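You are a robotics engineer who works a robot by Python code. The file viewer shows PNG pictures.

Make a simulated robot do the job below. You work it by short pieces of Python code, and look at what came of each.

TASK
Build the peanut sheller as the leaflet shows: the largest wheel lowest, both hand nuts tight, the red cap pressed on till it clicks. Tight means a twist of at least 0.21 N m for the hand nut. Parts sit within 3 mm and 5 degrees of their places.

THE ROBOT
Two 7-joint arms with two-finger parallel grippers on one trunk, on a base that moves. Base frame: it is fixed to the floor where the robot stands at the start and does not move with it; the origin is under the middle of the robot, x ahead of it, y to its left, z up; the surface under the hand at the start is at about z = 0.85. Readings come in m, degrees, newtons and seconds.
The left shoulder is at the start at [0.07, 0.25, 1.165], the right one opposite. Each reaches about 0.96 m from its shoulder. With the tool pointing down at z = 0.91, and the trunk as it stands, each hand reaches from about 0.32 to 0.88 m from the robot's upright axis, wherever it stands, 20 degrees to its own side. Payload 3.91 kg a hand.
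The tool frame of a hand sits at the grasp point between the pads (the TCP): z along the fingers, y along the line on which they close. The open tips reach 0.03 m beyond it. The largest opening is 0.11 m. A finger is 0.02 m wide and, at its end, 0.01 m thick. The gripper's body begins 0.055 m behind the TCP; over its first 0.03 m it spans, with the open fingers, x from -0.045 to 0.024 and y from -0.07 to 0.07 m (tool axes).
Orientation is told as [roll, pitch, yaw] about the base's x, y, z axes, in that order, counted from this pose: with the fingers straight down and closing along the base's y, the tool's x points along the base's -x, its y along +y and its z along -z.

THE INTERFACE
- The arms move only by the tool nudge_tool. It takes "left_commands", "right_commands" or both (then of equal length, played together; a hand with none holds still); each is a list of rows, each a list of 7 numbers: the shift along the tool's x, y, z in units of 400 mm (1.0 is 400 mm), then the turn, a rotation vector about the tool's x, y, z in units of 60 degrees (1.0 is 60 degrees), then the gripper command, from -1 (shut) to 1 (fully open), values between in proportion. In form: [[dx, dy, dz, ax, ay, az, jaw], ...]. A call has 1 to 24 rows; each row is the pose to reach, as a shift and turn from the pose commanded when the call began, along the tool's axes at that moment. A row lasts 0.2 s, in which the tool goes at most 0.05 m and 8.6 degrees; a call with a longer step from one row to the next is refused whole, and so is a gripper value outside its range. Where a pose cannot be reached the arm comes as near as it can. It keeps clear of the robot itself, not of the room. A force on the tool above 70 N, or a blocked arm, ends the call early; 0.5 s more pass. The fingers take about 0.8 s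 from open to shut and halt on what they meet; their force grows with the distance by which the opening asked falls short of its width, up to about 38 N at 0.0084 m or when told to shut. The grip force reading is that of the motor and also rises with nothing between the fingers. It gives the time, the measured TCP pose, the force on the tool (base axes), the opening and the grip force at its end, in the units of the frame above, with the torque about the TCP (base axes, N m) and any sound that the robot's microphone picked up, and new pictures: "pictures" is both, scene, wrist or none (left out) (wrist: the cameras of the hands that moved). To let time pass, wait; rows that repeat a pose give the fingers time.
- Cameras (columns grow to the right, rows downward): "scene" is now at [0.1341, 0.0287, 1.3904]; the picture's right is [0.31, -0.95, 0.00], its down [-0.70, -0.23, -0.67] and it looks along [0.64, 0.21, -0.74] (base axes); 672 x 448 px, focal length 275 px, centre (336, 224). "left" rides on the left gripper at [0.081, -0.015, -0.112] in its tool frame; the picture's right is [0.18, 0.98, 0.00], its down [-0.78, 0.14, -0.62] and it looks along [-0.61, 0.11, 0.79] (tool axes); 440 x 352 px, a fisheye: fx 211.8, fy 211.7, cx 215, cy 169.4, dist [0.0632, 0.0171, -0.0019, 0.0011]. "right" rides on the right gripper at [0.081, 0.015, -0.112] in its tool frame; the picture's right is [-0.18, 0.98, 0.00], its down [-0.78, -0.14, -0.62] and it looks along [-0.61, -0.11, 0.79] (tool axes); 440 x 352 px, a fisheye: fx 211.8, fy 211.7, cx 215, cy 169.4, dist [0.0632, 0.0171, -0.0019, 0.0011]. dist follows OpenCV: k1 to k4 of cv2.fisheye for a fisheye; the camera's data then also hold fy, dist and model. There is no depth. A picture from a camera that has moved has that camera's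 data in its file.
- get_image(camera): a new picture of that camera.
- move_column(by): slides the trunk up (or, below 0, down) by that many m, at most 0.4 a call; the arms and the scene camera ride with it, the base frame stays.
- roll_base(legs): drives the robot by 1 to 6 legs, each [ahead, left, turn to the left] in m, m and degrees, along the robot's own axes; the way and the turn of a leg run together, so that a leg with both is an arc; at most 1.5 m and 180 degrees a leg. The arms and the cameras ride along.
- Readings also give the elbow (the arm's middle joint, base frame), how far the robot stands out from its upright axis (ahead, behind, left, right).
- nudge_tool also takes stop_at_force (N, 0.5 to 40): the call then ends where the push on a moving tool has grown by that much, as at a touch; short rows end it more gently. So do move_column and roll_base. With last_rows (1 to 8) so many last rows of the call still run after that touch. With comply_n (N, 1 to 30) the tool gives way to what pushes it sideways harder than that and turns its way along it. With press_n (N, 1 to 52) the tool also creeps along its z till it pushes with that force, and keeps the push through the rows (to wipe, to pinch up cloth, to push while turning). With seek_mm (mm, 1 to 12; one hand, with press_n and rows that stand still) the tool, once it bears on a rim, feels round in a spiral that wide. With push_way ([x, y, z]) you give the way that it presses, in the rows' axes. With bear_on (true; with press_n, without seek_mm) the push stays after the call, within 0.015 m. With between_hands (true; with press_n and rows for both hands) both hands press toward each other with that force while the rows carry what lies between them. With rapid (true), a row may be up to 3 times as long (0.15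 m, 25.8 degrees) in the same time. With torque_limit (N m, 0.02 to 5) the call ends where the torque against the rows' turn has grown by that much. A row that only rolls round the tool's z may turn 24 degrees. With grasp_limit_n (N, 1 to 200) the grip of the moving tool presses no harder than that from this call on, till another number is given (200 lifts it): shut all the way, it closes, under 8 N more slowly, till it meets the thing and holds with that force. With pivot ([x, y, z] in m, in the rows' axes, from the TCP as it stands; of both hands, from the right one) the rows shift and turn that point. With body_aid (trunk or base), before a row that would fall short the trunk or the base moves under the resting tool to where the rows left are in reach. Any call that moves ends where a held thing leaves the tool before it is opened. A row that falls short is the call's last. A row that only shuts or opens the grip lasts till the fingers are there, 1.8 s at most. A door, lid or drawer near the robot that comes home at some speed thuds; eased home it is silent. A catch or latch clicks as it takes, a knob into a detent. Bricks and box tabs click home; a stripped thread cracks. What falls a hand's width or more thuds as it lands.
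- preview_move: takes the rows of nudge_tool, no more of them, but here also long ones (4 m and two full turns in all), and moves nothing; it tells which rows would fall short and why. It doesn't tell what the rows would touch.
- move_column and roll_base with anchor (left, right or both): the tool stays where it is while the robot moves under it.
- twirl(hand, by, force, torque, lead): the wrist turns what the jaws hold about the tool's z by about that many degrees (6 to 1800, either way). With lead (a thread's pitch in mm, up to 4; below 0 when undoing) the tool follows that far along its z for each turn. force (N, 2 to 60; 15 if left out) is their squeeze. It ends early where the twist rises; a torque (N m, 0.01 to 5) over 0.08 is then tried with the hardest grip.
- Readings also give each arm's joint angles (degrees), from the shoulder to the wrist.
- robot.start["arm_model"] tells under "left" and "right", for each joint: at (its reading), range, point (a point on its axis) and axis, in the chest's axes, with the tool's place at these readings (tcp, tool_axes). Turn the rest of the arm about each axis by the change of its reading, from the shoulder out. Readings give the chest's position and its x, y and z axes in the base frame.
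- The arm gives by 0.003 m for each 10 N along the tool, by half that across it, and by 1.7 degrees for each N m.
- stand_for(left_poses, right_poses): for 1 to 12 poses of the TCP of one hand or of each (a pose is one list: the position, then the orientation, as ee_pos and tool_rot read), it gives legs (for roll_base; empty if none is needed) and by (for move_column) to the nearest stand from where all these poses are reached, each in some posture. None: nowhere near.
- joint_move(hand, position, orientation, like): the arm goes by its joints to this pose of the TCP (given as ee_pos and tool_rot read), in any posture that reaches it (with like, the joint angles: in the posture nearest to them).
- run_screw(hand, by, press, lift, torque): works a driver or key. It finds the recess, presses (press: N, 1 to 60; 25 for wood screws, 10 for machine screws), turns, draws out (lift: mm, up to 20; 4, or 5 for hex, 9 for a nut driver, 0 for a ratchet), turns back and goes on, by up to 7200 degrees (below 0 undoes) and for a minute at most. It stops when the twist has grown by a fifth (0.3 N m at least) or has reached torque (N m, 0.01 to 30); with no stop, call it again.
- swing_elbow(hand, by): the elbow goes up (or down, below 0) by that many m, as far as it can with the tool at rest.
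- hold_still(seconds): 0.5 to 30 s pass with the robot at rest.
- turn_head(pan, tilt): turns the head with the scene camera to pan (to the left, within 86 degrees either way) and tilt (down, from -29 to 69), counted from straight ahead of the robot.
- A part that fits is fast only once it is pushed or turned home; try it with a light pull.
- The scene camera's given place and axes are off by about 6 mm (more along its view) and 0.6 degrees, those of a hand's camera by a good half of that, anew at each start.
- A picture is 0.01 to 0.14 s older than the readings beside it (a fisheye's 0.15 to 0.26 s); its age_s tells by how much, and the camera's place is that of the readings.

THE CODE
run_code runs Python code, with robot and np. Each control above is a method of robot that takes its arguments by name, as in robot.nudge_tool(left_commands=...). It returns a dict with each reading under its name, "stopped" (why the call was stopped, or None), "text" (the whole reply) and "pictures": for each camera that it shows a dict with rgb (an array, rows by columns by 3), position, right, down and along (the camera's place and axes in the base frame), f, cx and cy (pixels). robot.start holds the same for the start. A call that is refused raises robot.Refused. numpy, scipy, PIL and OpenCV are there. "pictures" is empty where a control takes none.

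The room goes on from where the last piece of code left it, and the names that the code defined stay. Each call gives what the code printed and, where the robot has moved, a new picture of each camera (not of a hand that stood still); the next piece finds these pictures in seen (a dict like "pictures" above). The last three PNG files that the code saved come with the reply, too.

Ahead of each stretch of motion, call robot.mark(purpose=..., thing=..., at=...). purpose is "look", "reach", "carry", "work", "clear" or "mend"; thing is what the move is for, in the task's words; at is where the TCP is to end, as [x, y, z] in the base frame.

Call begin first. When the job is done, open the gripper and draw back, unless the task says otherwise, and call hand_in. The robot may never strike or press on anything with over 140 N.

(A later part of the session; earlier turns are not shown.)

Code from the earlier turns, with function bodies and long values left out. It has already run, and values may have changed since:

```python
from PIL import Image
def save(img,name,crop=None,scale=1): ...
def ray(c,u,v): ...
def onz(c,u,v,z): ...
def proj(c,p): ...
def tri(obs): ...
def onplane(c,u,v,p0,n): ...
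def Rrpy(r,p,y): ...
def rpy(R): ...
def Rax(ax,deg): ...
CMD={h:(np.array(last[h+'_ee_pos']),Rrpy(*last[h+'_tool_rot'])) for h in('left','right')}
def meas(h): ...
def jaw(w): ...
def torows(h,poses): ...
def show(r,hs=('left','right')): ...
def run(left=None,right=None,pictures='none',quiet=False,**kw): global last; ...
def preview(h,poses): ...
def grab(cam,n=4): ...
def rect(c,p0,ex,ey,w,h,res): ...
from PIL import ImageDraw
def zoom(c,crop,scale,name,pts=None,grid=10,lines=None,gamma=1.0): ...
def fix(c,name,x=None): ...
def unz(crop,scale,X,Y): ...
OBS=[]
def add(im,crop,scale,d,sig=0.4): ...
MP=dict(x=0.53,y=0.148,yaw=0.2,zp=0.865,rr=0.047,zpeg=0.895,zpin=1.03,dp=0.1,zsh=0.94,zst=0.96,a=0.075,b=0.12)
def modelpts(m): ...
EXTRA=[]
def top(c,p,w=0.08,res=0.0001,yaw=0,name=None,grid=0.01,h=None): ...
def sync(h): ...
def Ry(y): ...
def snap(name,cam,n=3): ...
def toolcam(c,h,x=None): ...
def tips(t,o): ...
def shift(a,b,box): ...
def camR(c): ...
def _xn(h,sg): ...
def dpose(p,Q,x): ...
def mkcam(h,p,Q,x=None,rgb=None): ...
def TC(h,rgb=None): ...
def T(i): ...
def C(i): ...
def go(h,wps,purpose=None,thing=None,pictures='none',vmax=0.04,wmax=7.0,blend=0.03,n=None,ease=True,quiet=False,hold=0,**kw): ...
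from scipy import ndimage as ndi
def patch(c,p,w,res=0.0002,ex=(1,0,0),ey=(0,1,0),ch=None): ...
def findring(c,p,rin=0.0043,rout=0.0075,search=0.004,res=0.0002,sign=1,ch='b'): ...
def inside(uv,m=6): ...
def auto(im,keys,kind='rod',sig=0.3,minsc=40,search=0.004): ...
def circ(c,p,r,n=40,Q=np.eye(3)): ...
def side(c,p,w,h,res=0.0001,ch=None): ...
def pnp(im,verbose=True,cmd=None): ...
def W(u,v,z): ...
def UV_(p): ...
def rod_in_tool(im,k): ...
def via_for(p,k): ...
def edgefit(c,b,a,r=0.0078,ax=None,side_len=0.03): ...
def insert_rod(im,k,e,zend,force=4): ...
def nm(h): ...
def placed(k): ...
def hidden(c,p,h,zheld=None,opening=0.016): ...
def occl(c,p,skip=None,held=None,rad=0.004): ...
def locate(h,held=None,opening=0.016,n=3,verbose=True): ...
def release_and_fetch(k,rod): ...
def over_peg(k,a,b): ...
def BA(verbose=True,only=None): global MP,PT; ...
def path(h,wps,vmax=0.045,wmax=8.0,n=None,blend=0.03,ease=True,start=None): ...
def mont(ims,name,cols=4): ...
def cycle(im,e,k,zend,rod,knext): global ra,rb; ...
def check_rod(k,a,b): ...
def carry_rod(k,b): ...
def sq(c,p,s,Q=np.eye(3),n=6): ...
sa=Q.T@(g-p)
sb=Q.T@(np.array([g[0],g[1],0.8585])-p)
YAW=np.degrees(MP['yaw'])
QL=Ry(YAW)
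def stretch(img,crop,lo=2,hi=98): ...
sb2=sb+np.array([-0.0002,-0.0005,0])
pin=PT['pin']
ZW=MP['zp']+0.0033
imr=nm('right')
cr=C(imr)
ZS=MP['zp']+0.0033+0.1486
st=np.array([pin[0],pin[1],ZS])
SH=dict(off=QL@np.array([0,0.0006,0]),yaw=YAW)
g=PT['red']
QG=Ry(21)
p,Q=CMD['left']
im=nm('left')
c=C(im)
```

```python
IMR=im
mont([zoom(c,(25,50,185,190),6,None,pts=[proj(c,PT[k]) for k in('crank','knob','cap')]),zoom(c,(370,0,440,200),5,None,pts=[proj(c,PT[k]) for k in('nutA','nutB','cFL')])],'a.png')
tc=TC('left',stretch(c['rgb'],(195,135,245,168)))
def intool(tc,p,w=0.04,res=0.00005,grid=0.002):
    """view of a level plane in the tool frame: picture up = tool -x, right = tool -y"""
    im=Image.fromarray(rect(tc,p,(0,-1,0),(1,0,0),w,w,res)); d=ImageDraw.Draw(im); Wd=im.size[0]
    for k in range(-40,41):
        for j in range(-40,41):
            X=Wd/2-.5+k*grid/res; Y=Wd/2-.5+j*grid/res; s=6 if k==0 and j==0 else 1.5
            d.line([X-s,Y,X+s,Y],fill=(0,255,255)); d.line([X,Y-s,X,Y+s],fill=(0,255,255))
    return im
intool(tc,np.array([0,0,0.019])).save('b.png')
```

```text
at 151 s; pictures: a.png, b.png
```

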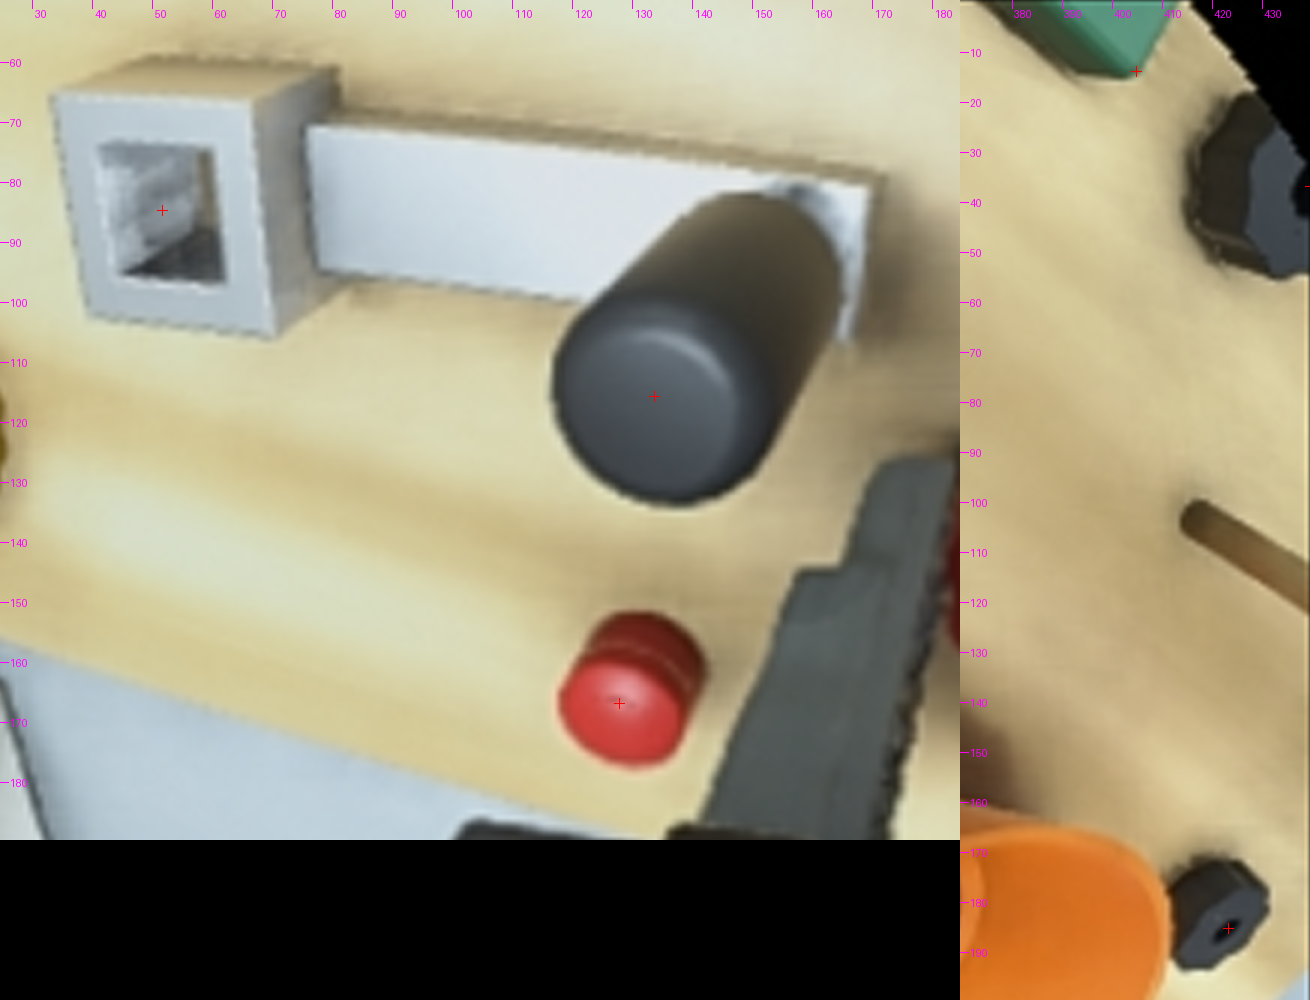

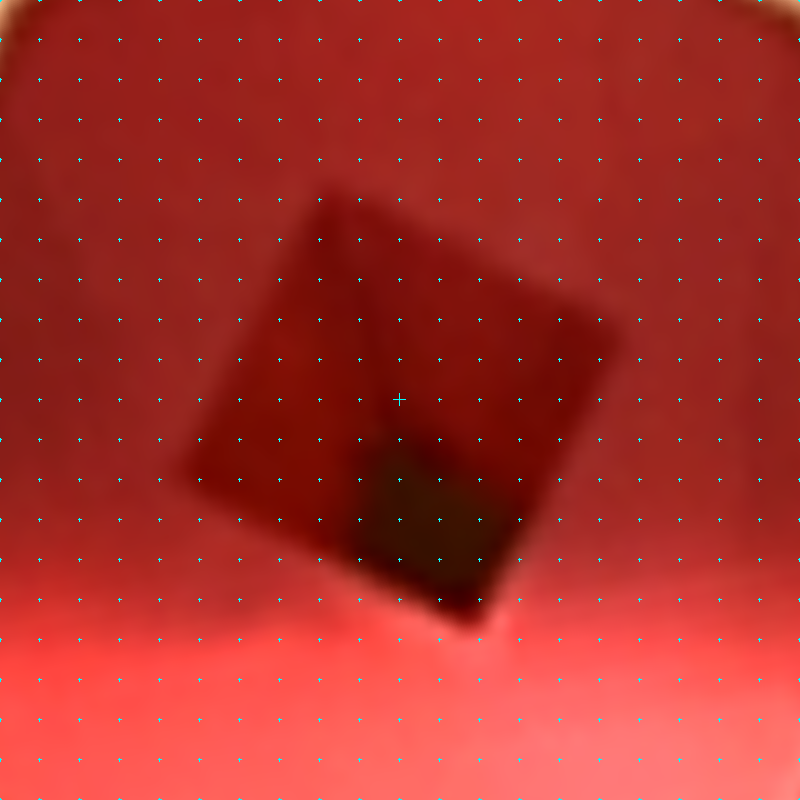

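```python
add(im,(25,50),6,dict(crank=(162,212),cap=(621,712),knob=(657,412)),0.5); add(im,(370,0),5,dict(nutB=(266,931)),0.4)
OBS.append((im,'red',*proj(tc,np.array([0.00027,-0.00008,0.019])),0.4))
EXTRA.append(lambda co,m,pts:np.array([pts['red'][2]-pts['yellow'][2],pts['blue'][2]-pts['yellow'][2]])/0.0003)
BA(only=3); print(PT['red'],PT['yellow'],PT['cap'],PT['crank'],PT['knob'])
def sqfit(c,p0,ang,size=0.017,ex=np.array([0,-1.,0]),ey=np.array([1.,0,0]),rng=0.0015,skip=(),fixsize=False):
    """square's edges in a level plane; ang: its turn, anticlockwise in the view whose right is ex and down is ey"""
    im=ndi.gaussian_filter(c['rgb'].astype(np.float32),(0.4,0.4,0)); x=np.array([0,0,np.radians(ang),size])
    for it in range(3):
        A=[];B=[];Wt=[]
        for e in range(4):
            if e in skip: continue
            t=x[2]+e*np.pi/2; n2=np.array([np.cos(t),-np.sin(t)]); t2=np.array([-np.sin(t),-np.cos(t)])
            for s in(-0.33,-0.16,0,0.16,0.33):
                ds=np.arange(-rng,rng+1e-6,0.0001); q=x[:2]+n2*x[3]/2+t2*s*x[3]
                pr=0
                for w in(-0.0006,0,0.0006):
                    Pp=p0+(q[0]+w*t2[0]+ds*n2[0])[:,None]*ex+(q[1]+w*t2[1]+ds*n2[1])[:,None]*ey; uv=proj(c,Pp).T[::-1]
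                    pr=pr+np.stack([ndi.map_coordinates(im[...,k],uv,order=3) for k in range(3)],1)/3
                gr=np.linalg.norm(np.gradient(ndi.gaussian_filter1d(pr,2,axis=0,mode='nearest'),axis=0),axis=1); k=gr.argmax()
                if 0<k<len(ds)-1: A.append([n2[0],n2[1],-s*x[3],0 if fixsize else 0.5]); B.append(ds[k]); Wt.append(min(gr[k],1.5))
        A=np.array(A);B=np.array(B);Wt=np.sqrt(Wt); w=Wt.copy()
        for _ in range(3):
            d=np.linalg.lstsq(A*w[:,None],B*w,rcond=None)[0]; r_=B-A@d; w=Wt/np.sqrt(1+(r_/0.0003)**2)
        x+=d
    print('square: n %d rms %.2f mm, centre'%(len(B),np.sqrt(np.mean(r_**2))*1e3),np.round((p0+x[0]*ex+x[1]*ey)*1e3,2),'turn %.1f size %.2f'%(np.degrees(x[2]),x[3]*1e3))
    return p0+x[0]*ex+x[1]*ey,np.degrees(x[2]),x[3]
p,Q=T(im); zt=(Q.T@(PT['red']-p))[2]; print('top depth',zt)
ha,hang,hs=sqfit(TC('left',c['rgb']),np.array([0,0,zt]),-27)
WH=0.022; hb=ha+Q.T@np.array([0,0,-WH]); CMD['left']=(p,Q); pin=PT['pin']; YAW=np.degrees(MP['yaw']); QL=Ry(YAW); SH['yaw']=YAW
ZS=MP['zp']+0.0033+0.1486
QP=Ry(SH['yaw']-hang); tgt=np.array([pin[0],pin[1],ZS+0.005])+SH['off']-QP@hb; print(tgt,rpy(QP))
r=go('left',[(p+[0,0,0.07],None,None),([0.60,0.172,1.10],QP,None),([tgt[0],tgt[1],1.105],None,None),(tgt,None,None)],'carry','red wheel',blend=0.015,ease='soft')
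im=locate('left',(ha,hb,0.03),opening=0.057,n=5); c=C(im); tc=TC('left',c['rgb'])
zoom(c,(110,0,330,200),7,'a.png',pts=[proj(c,v) for k,v in PT.items() if k[0] not in 'bp'],lines=[sq(tc,ha,hs,Rax([0,0,1],-hang)),circ(c,PT['pin'],0.0038),sq(c,np.array([pin[0],pin[1],ZW])+SH['off'],0.0153,QL),sq(c,np.array([pin[0],pin[1],0.95])+SH['off'],0.0153,QL)],gamma=0.8)
p,Q=T(im); print((p+Q@hb-np.array([pin[0],pin[1],ZS])-SH['off'])*1e3)
```

```text
scene [ 2.1 -4.2 -9.8] [-0.03  0.03  0.41] sd [1.6 1.7 1.3]
left [ 3.6 -4.  -0.9] [-0.13 -0.25  0.1 ] sd [0.4 0.2 0.8]
right [ 1.9  3.3 -3.5] [-0.33 -0.66 -0.04] sd [0.4 0.3 0.8]
x 0.5264 y 0.1452 yaw 0.1838 zp 0.8733 rr 0.0480 zpeg 0.9037 zpin 1.0373 dp 0.0949 zsh 0.9433 zst 0.9653 a 0.0734 b 0.1182 fw 0.0094 fo 0.0006 fz 0.0302
L49 rms 0.12 dev [-0.2  0.7 -0.2] [-0.11  0.04  0.04] {}
R50 rms 0.12 dev [ 0.1 -0.3 -0.7] [ 0.01 -0.01  0.03] {}
L51 rms 0.19 dev [ 0.2 -0.1 -0.7] [ 0.01 -0.03  0.01] {}
[0.7377 0.2233 0.8805] [0.8161 0.0253 0.8806] [0.7991 0.1669 0.8716] [0.7513 0.0889 0.8775] [0.7265 0.1618 0.9113]
top depth 0.018525868074504598
square: n 20 rms 0.07 mm, centre [ 0.65 -0.06 18.53] turn -26.8 size 16.88
[0.5267 0.1463 1.0707] [ 0.      0.     37.3716]
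t 153.9 stopped: None | sound: None
  left pos [0.5279, 0.1461, 1.0698] rot [0.1, 0.0, 37.2] F [-0.5, -0.4, -0.7] T [0.01, 0.01, 0.02] open 0.0568 grip 18.7 q [105.5, 39.4, -93.3, 110.0, 103.3, -92.1, 107.7]
  err mm [ 1.2 -0.2 -0.9] deg [ 0.08  0.06 -0.17]
L52 n 6 rms 0.14 dev [-1.4  0.8 -0.1] [ 0.01 -0.03 -0.07] {} pose [0.5265 0.1469 1.0697] [ 0.09 -0.03 37.13]
[-0.2563  0.7291  3.994 ]
at 154 s; pictures: scene, left, a.png
```

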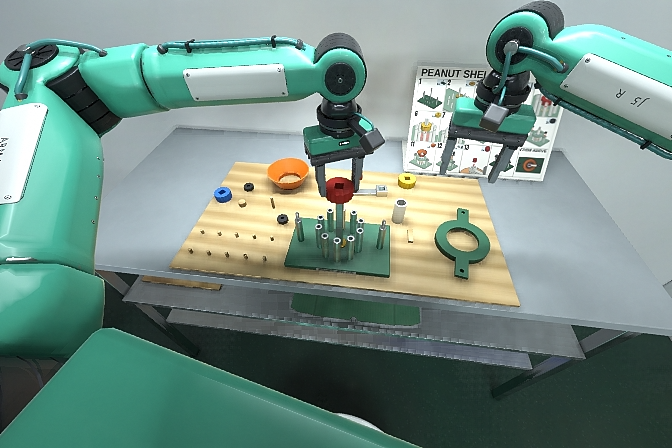

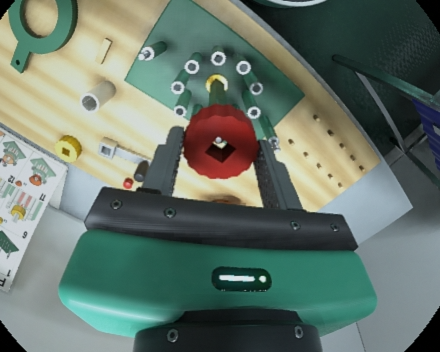

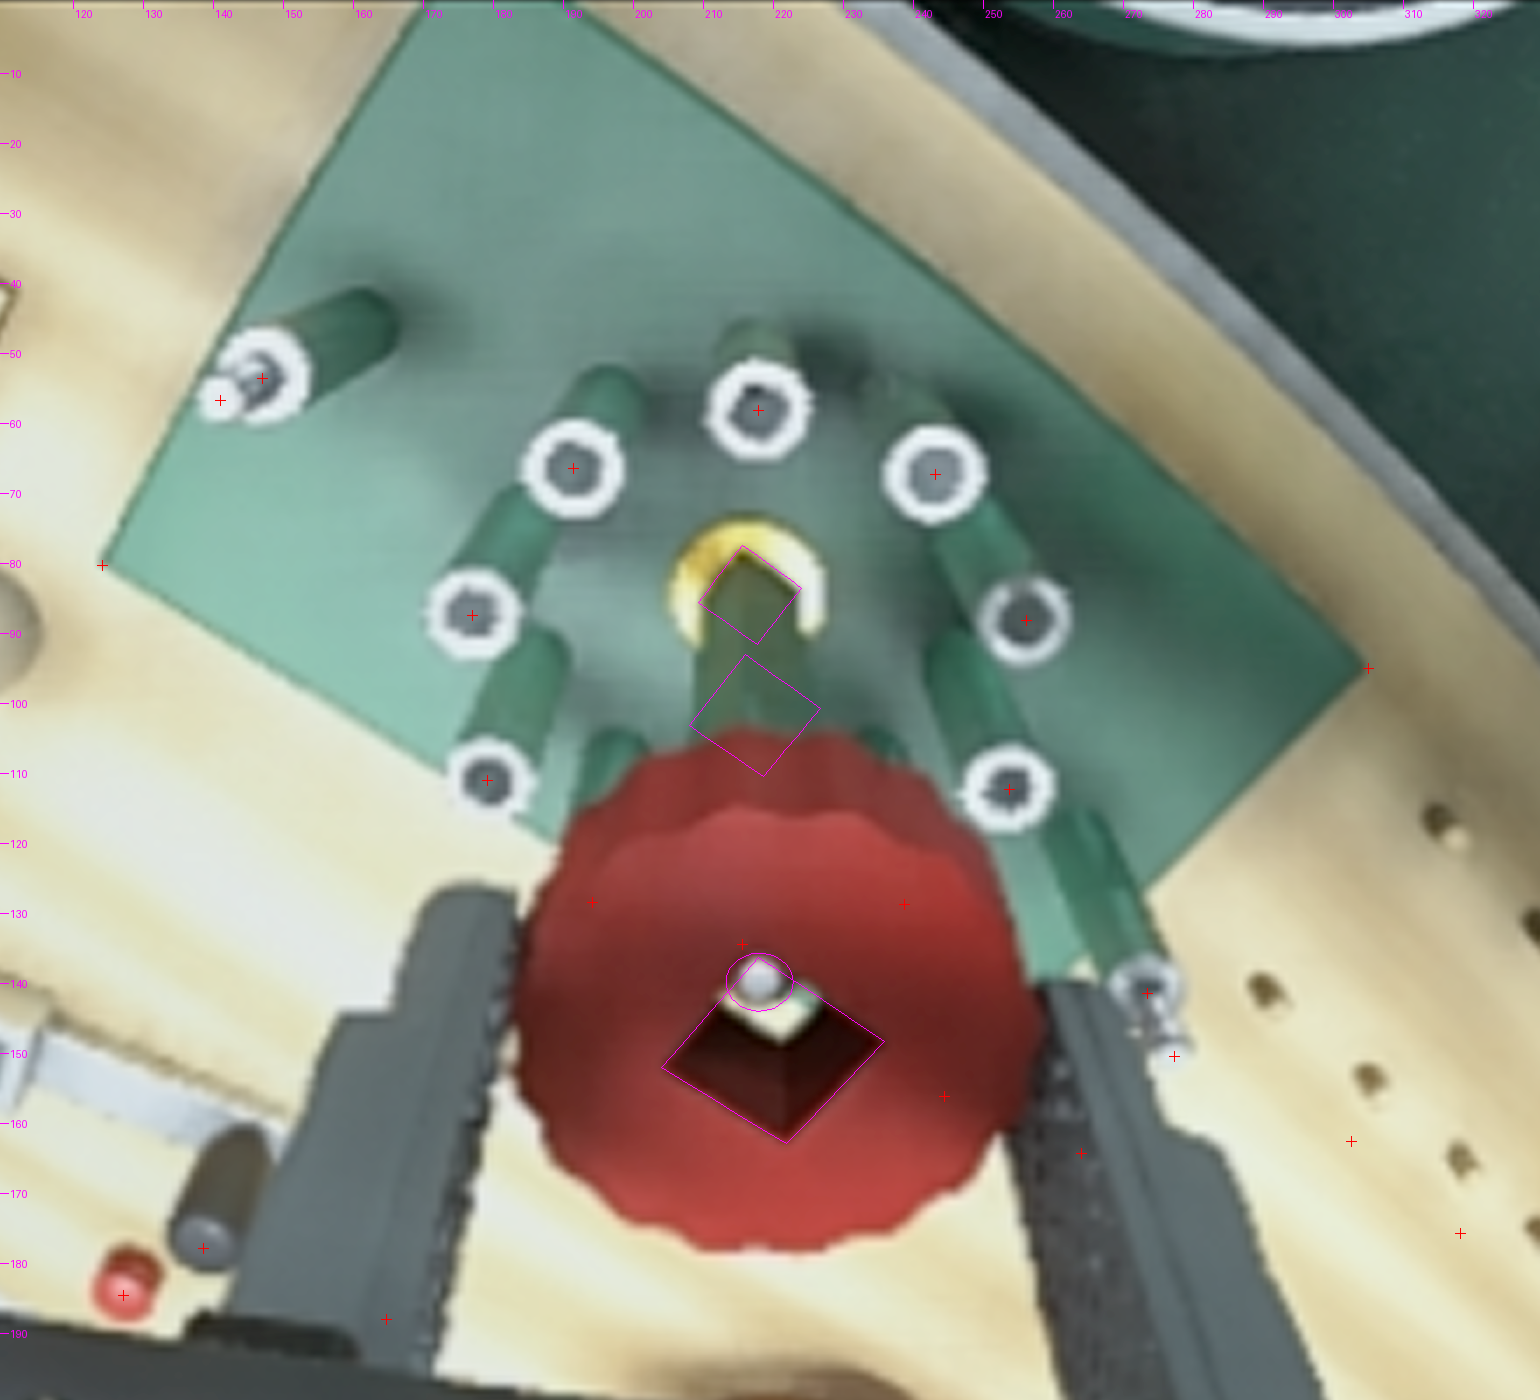

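```python
def lower(h,im,e,zend,thing,force=4,dyaw=0,first=0.002,v=0.005):
    p,Q=T(im); CMD[h]=(p,Q); t=p-[e[0],e[1],0]; Q=Rax([0,0,1],dyaw)@Q
    return go(h,[(t+[0,0,-first],Q,None),([t[0],t[1],zend],None,None)],'carry',thing,vmax=v,blend=0.0005,ease=False,stop_at_force=force)
e=p+Q@hb-np.array([pin[0],pin[1],ZS])-SH['off']
r=lower('left',im,e,0.9885,'red wheel',4.5,dyaw=0.2)
im=locate('left',(ha,hb,0.03),opening=0.057,n=3); c=C(im)
zoom(c,(130,40,310,200),6,'a.png',gamma=0.8)
p,Q=T(im); print((p+Q@hb-np.array([pin[0],pin[1],ZS])-SH['off'])*1e3)
```

```text
t 154.9 stopped: stopped in row 2 (left hand): the force on the tool changed by as much as was asked; the commanded pose now lies on the row's line, as far along as the tool got | sound: None
  left pos [0.5266, 0.1464, 1.0669] rot [0.1, 0.1, 37.2] F [0.2, -1.3, -0.2] T [-0.01, -0.02, 0.03] open 0.0568 grip 17.9 q [105.2, 39.3, -93.3, 109.9, 103.1, -92.0, 107.7]
  err mm [-0.1  0.2 78.4] deg [-0.07  0.11 -0.13]
L53 n 7 rms 0.20 dev [ 0.7 -0.7  0.2] [ 0.04 -0.04 -0.02] {} pose [0.5273 0.1457 1.0671] [ 0.1   0.04 37.18]
[ 0.5225 -0.5284  1.363 ]
at 155 s; pictures: scene, a.png
```

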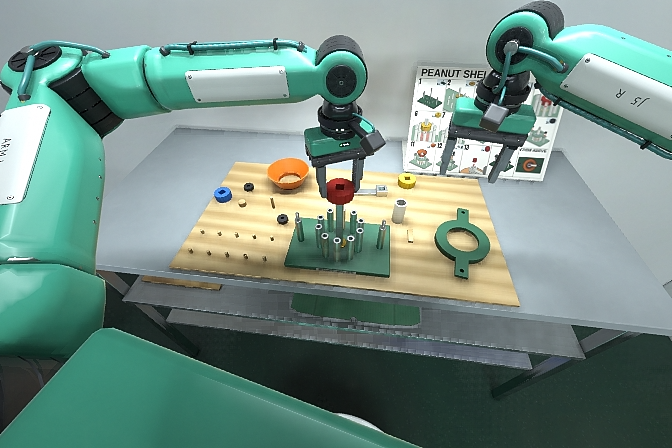

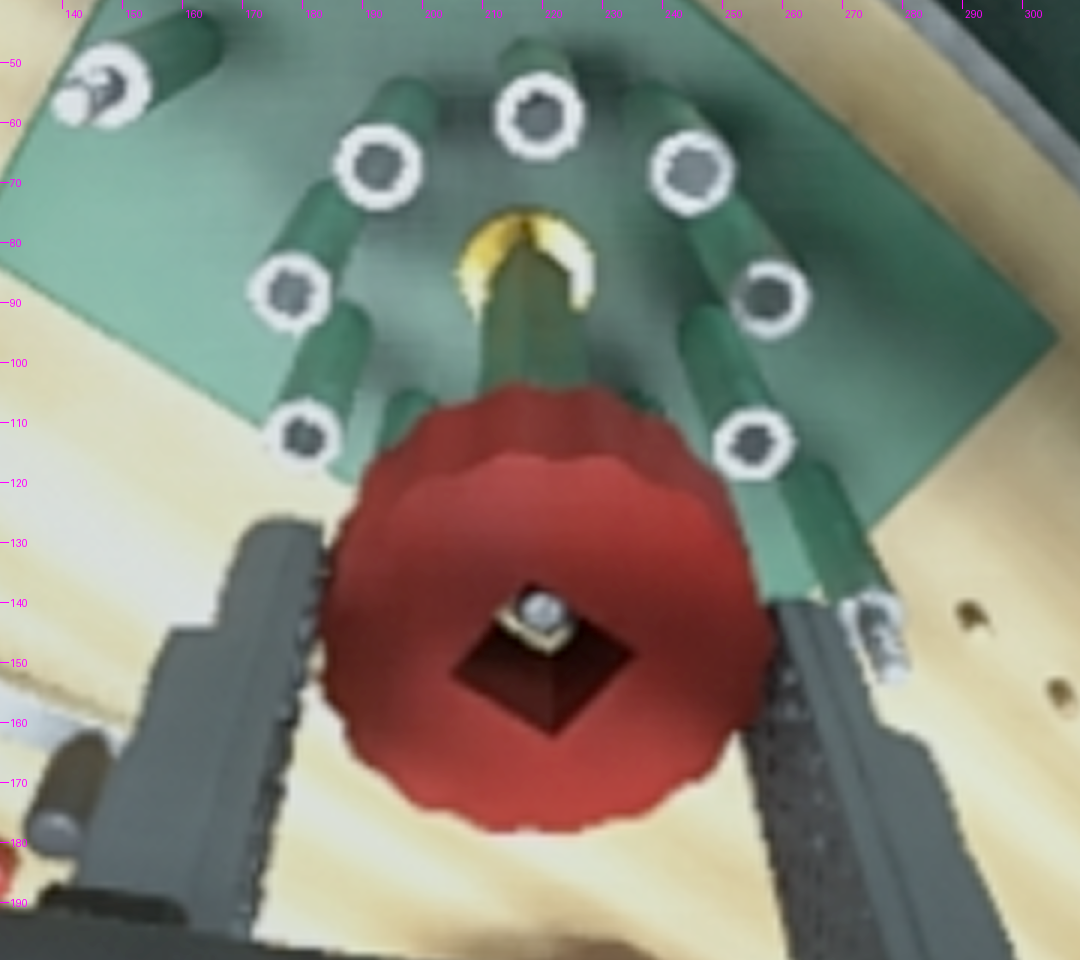

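```python
tc=TC('left',c['rgb']); st=np.array([pin[0],pin[1],ZS])+SH['off']; Qh=Rax([0,0,1],-hang)
ha2,hang2,hs2=sqfit(tc,ha,hang)
c2=C('L52')
mont([zoom(c,(200,128,240,168),20,None,grid=5,gamma=0.7),zoom(c,(200,128,240,168),20,None,grid=5,gamma=0.7,lines=[sq(tc,ha,hs,Qh),sq(tc,hb,hs,Qh),circ(c,PT['pin'],0.0028),sq(c,st,0.0153,QL)]),
 zoom(c,(200,70,240,110),20,None,grid=5,gamma=0.7,lines=[sq(c,np.array([pin[0],pin[1],z])+SH['off'],0.0153,QL) for z in(ZW,0.93,0.955)]),zoom(c2,(200,128,240,168),20,None,grid=5,gamma=0.7,lines=[sq(tc,hb,hs,Qh),circ(c2,PT['pin'],0.0028),sq(c2,st,0.0153,QL)])],'a.png',2)
```

```text
square: n 20 rms 0.34 mm, centre [ 0.56 -0.06 18.53] turn -26.2 size 16.64
at 155 s; pictures: a.png
```

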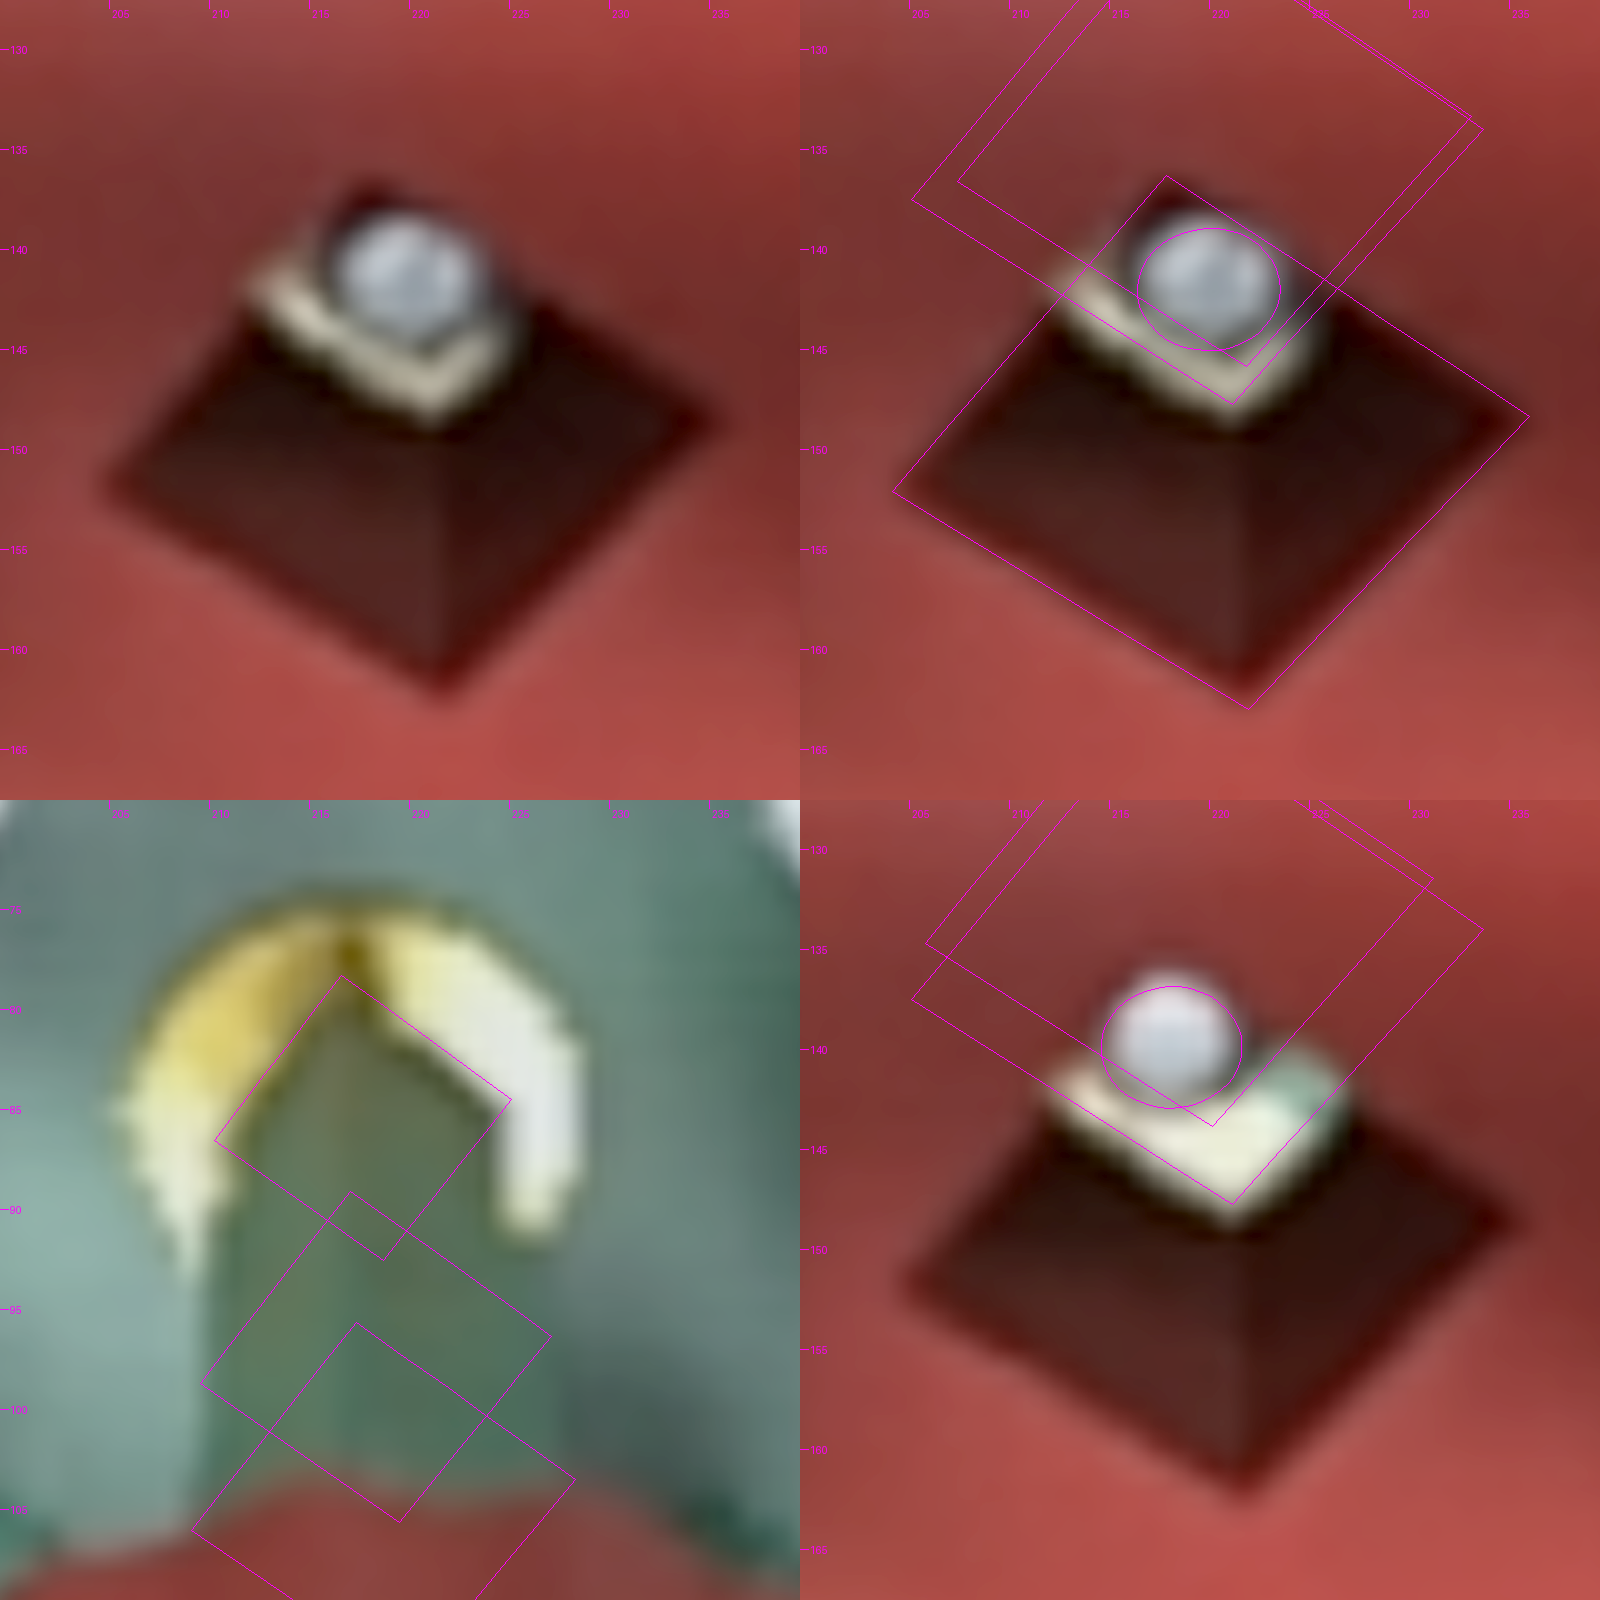

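```python
r=lower('left',im,np.array([0.0009,-0.0002,0]),0.9885,'red wheel',4.5,first=-0.0003)
im=locate('left',(ha,hb,0.03),opening=0.057,n=3); c=C(im); tc=TC('left',c['rgb'])
mont([zoom(c,(130,40,310,200),5,None,gamma=0.8),zoom(c,(200,128,240,168),20,None,grid=5,gamma=0.7,lines=[sq(tc,ha,hs,Qh)])],'a.png')
p,Q=T(im); print((p+Q@hb-np.array([pin[0],pin[1],ZS])-SH['off'])*1e3)
```

```text
t 158.3 stopped: stopped in row 14 (left hand): the force on the tool changed by as much as was asked; the commanded pose now lies on the row's line, as far along as the tool got | sound: None
  left pos [0.5257, 0.1464, 1.0069] rot [0.0, -0.1, 37.6] F [0.5, -0.1, -0.6] T [-0.01, 0.03, -0.01] open 0.0568 grip 18.2 q [99.8, 39.8, -95.7, 112.1, 96.8, -87.7, 109.4]
  err mm [-0.7  0.5 18.4] deg [ 0.   -0.18  0.42]
L54 n 5 rms 0.10 dev [ 0.2 -0.5 -0.2] [ 0.01 -0.03 -0.03] {} pose [0.5259 0.1459 1.0067] [-0.01 -0.13 37.57]
[ -0.736   -0.3416 -59.011 ]
at 158 s; pictures: scene, left, a.png
```

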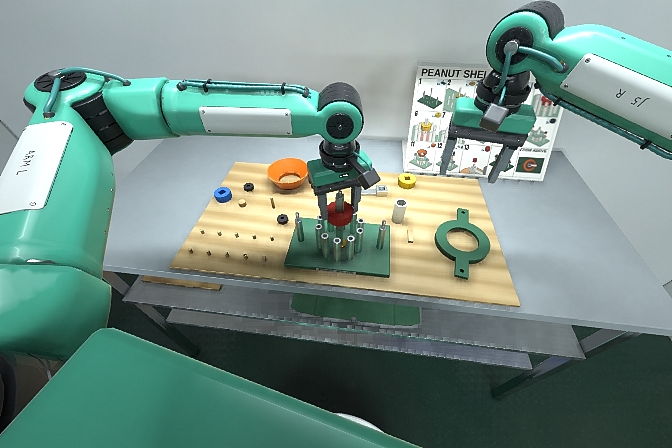

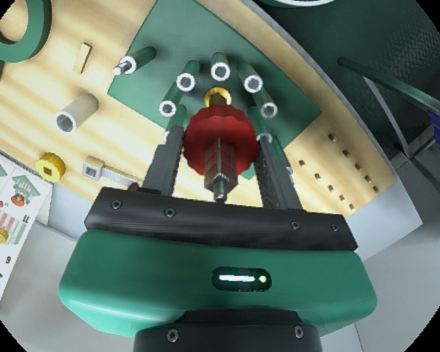

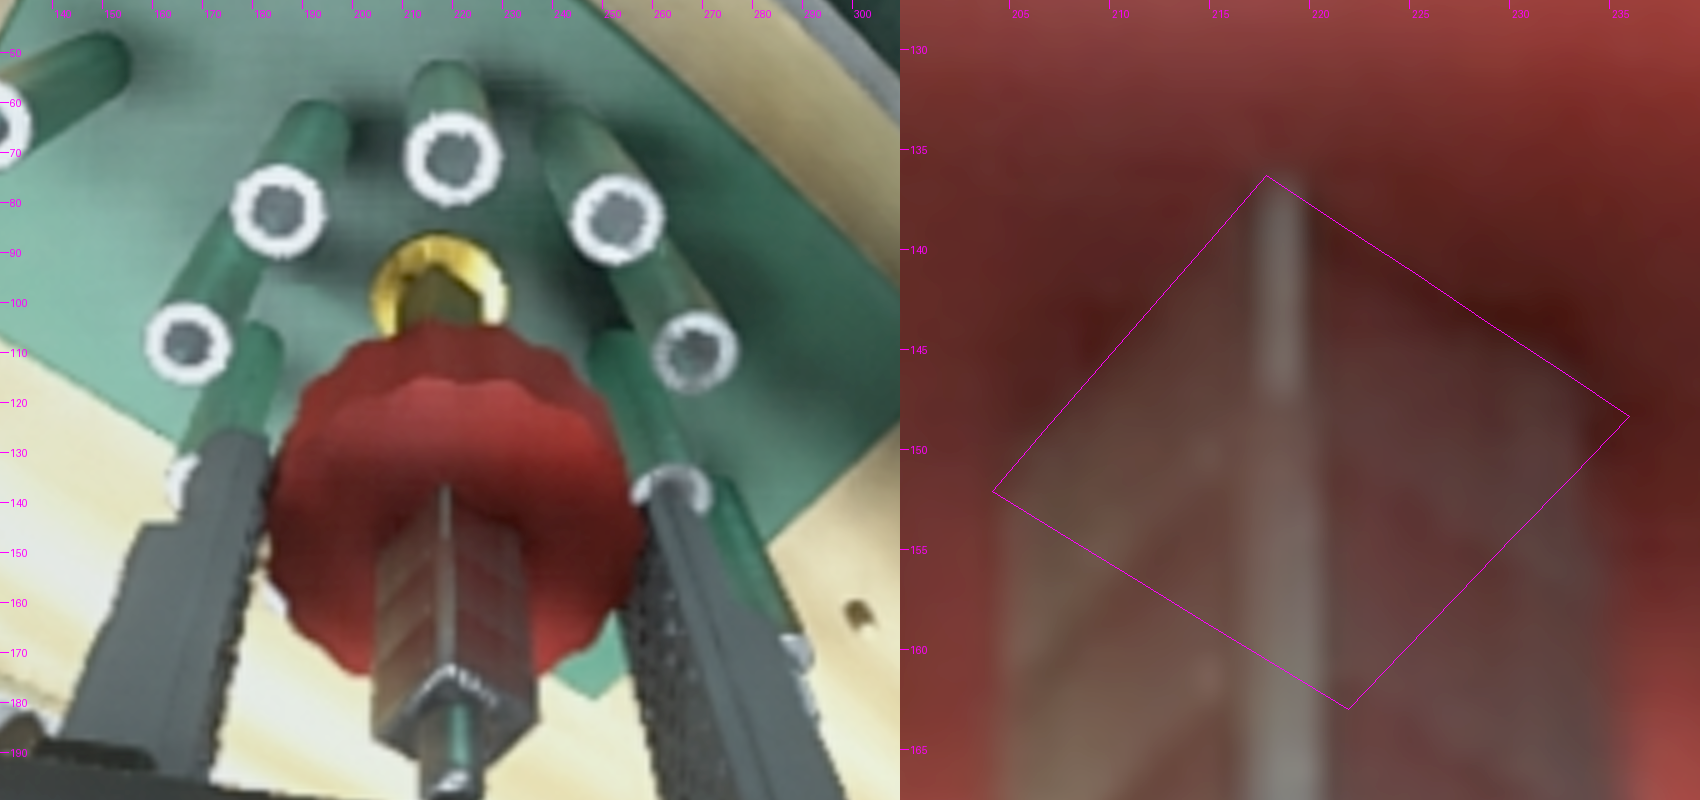

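```python
r=lower('left',im,np.array([-0.0002,0,0]),0.9895,'red wheel',8)
p,Q=CMD['left']
robot.mark(purpose='clear',thing='red wheel',at=[float(p[0]),float(p[1]),1.085])
r=run(left=[(p,Q,jaw(0.068))]); 
r=go('left',[([p[0],p[1],1.05],None,None),([p[0],p[1],1.085],Ry(25),jaw(0.064))],ease='soft')
im=locate('left',(np.array([0,0,0.06]),np.array([0,0,0.2]),0.011),opening=0.064,n=5); c=C(im); s=snap(nm('scene'),'scene')
st=np.array([pin[0],pin[1],ZS])
mont([zoom(c,(180,50,260,160),8,None,grid=10,gamma=0.8,lines=[sq(c,st,0.015,QL),circ(c,PT['pin'],0.0038),circ(c,np.array([pin[0],pin[1],ZW+0.022]),0.0285)]),top(c,st,0.04,0.00006,yaw=YAW,grid=0.0025),zoom(s,(310,185,370,270),8,None)],'a.png')
```

```text
t 159.4 stopped: None | sound: None
  left pos [0.5263, 0.1458, 0.9907] rot [0.0, -0.1, 37.6] F [-0.5, -2.5, 1.4] T [-0.09, -0.01, -0.05] open 0.0568 grip 17.9 q [98.3, 39.9, -96.4, 112.3, 95.2, -86.6, 109.5]
  err mm [ 0.2 -0.1  1.2] deg [-0.01  0.03  0.03]
t 160.0 stopped: None | sound: None
  left pos [0.5264, 0.1471, 0.9903] rot [0.0, 0.0, 37.6] F [0.3, 0.9, -1.0] T [-0.05, 0.01, 0.05] open 0.068 grip 0.0 q [98.2, 39.9, -96.4, 112.2, 95.1, -86.5, 109.4]
t 162.0 stopped: None | sound: None
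  left pos [0.5244, 0.147, 1.0852] rot [0.0, 0.1, 25.0] F [-0.5, -0.2, 0.2] T [0.01, 0.0, 0.02] open 0.064 grip 0.0 q [104.9, 39.3, -90.3, 109.6, 103.8, -94.7, 95.8]
  err mm [-1.7  1.1  0.2] deg [-0.04  0.09 -0.  ]
L55 n 9 rms 0.11 dev [ 0.9 -0.2  0.1] [ 0.05  0.   -0.03] {} pose [0.5253 0.1468 1.0853] [ 0.05  0.08 24.97]
at 162 s; pictures: scene, left, a.png
```

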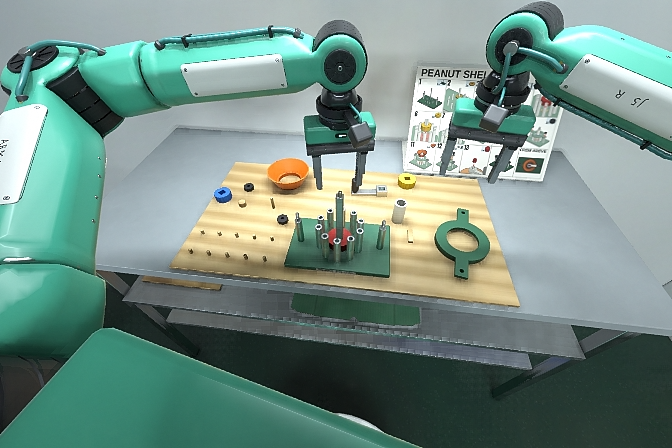

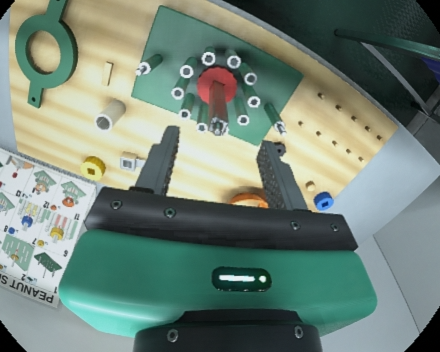

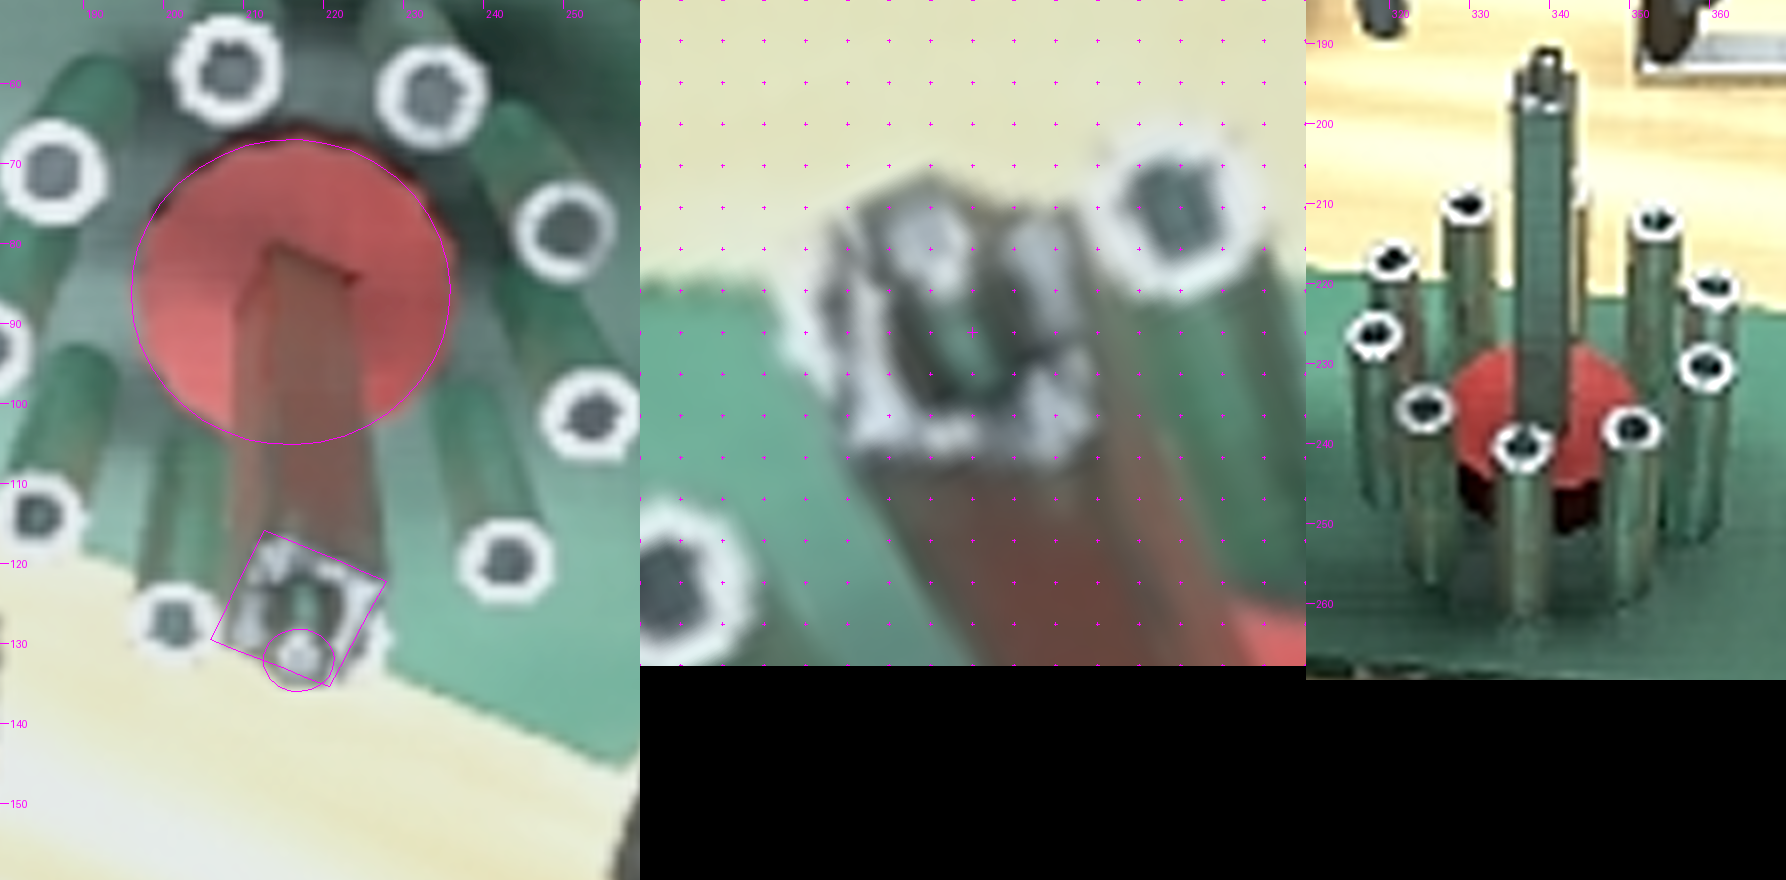

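```python
SH=dict(off=QL@np.array([0,0.0007,0]),yaw=YAW+0.8)
CMD['left']=T(im); p,Q=CMD['left']; g=PT['blue']
r=go('left',[(p+[0.015,0.08,0.0],None,None),(g+[0,-0.02,0.13],Ry(0),jaw(0.062)),(g+[0,0,0.075],None,None)],'reach','blue wheel',blend=0.03)
CMD['right']=T('R50'); p,Q=CMD['right']; g=PT['yellow']; QG=Ry(17.5)
pp=[(g+[-0.02,-0.01,0.13],QG,jaw(0.066)),(g+[0,0,0.07],None,None),(g+[0,0,0.0175],QG,jaw(0.064))]
preview('right',path('right',pp))
r=go('right',pp,'reach','yellow wheel',blend=0.025,ease='soft')
p,Q=CMD['right']; r=run(right=[(p,Q,-1.0)],grasp_limit_n=20)
im=nm('right'); snap(im,'right',4); pnp(im); c=C(im)
zoom(c,(0,0,440,200),4,'a.png',pts=[proj(c,v) for k,v in PT.items() if k[0] not in 'bp'],lines=[sq(c,g,0.0168,Ry(17.5)),circ(c,g,0.0255)],grid=20)
```

```text
t 165.8 stopped: None | sound: None
  left pos [0.5991, 0.5171, 0.9568] rot [0.0, 0.0, 0.2] F [1.3, 0.6, -0.3] T [-0.02, 0.0, -0.01] open 0.0619 grip 0.1 q [92.9, 68.2, -95.6, 86.9, 91.1, -86.9, 18.8]
  err mm [ 2.8 -0.7  1.2] deg [0.  0.  0.2]
right hand would fall short: row 7, 8, 9, 10, 11 (row 7: joint 7 at its end (1 is at the shoulder); short by 0.025 m and 0.0 degrees; no clear posture reaches the last pose from here; it does with the base 0.1 m ahead and 0.0 to the left; it does with the tool turned by [9.0, -29.0, 0.0] degrees about the base axes; with body_aid the robot looks for a place from which the rows are in reach)
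t 168.4 stopped: None | sound: None
  right pos [0.7995, 0.0156, 1.0012] rot [0.2, -0.1, 17.1] F [-0.7, -1.3, 0.0] T [0.01, 0.0, -0.02] open 0.0663 grip 0.0 q [92.5, -15.2, -87.6, 9.8, -91.3, 92.3, -172.1]
  err mm [-16.6  -9.7 103.1] deg [ 0.22 -0.04 -0.4 ]
t 171.3 stopped: None | sound: None
  right pos [0.7983, 0.0149, 1.0022] rot [-0.1, -0.1, 17.1] F [-0.2, 0.0, 0.0] T [0.01, -0.03, -0.02] open 0.0003 grip 3.9 q [92.4, -15.2, -85.3, 10.1, -93.9, 92.7, -171.8]
at 171 s; pictures: scene, right, left, a.png
```

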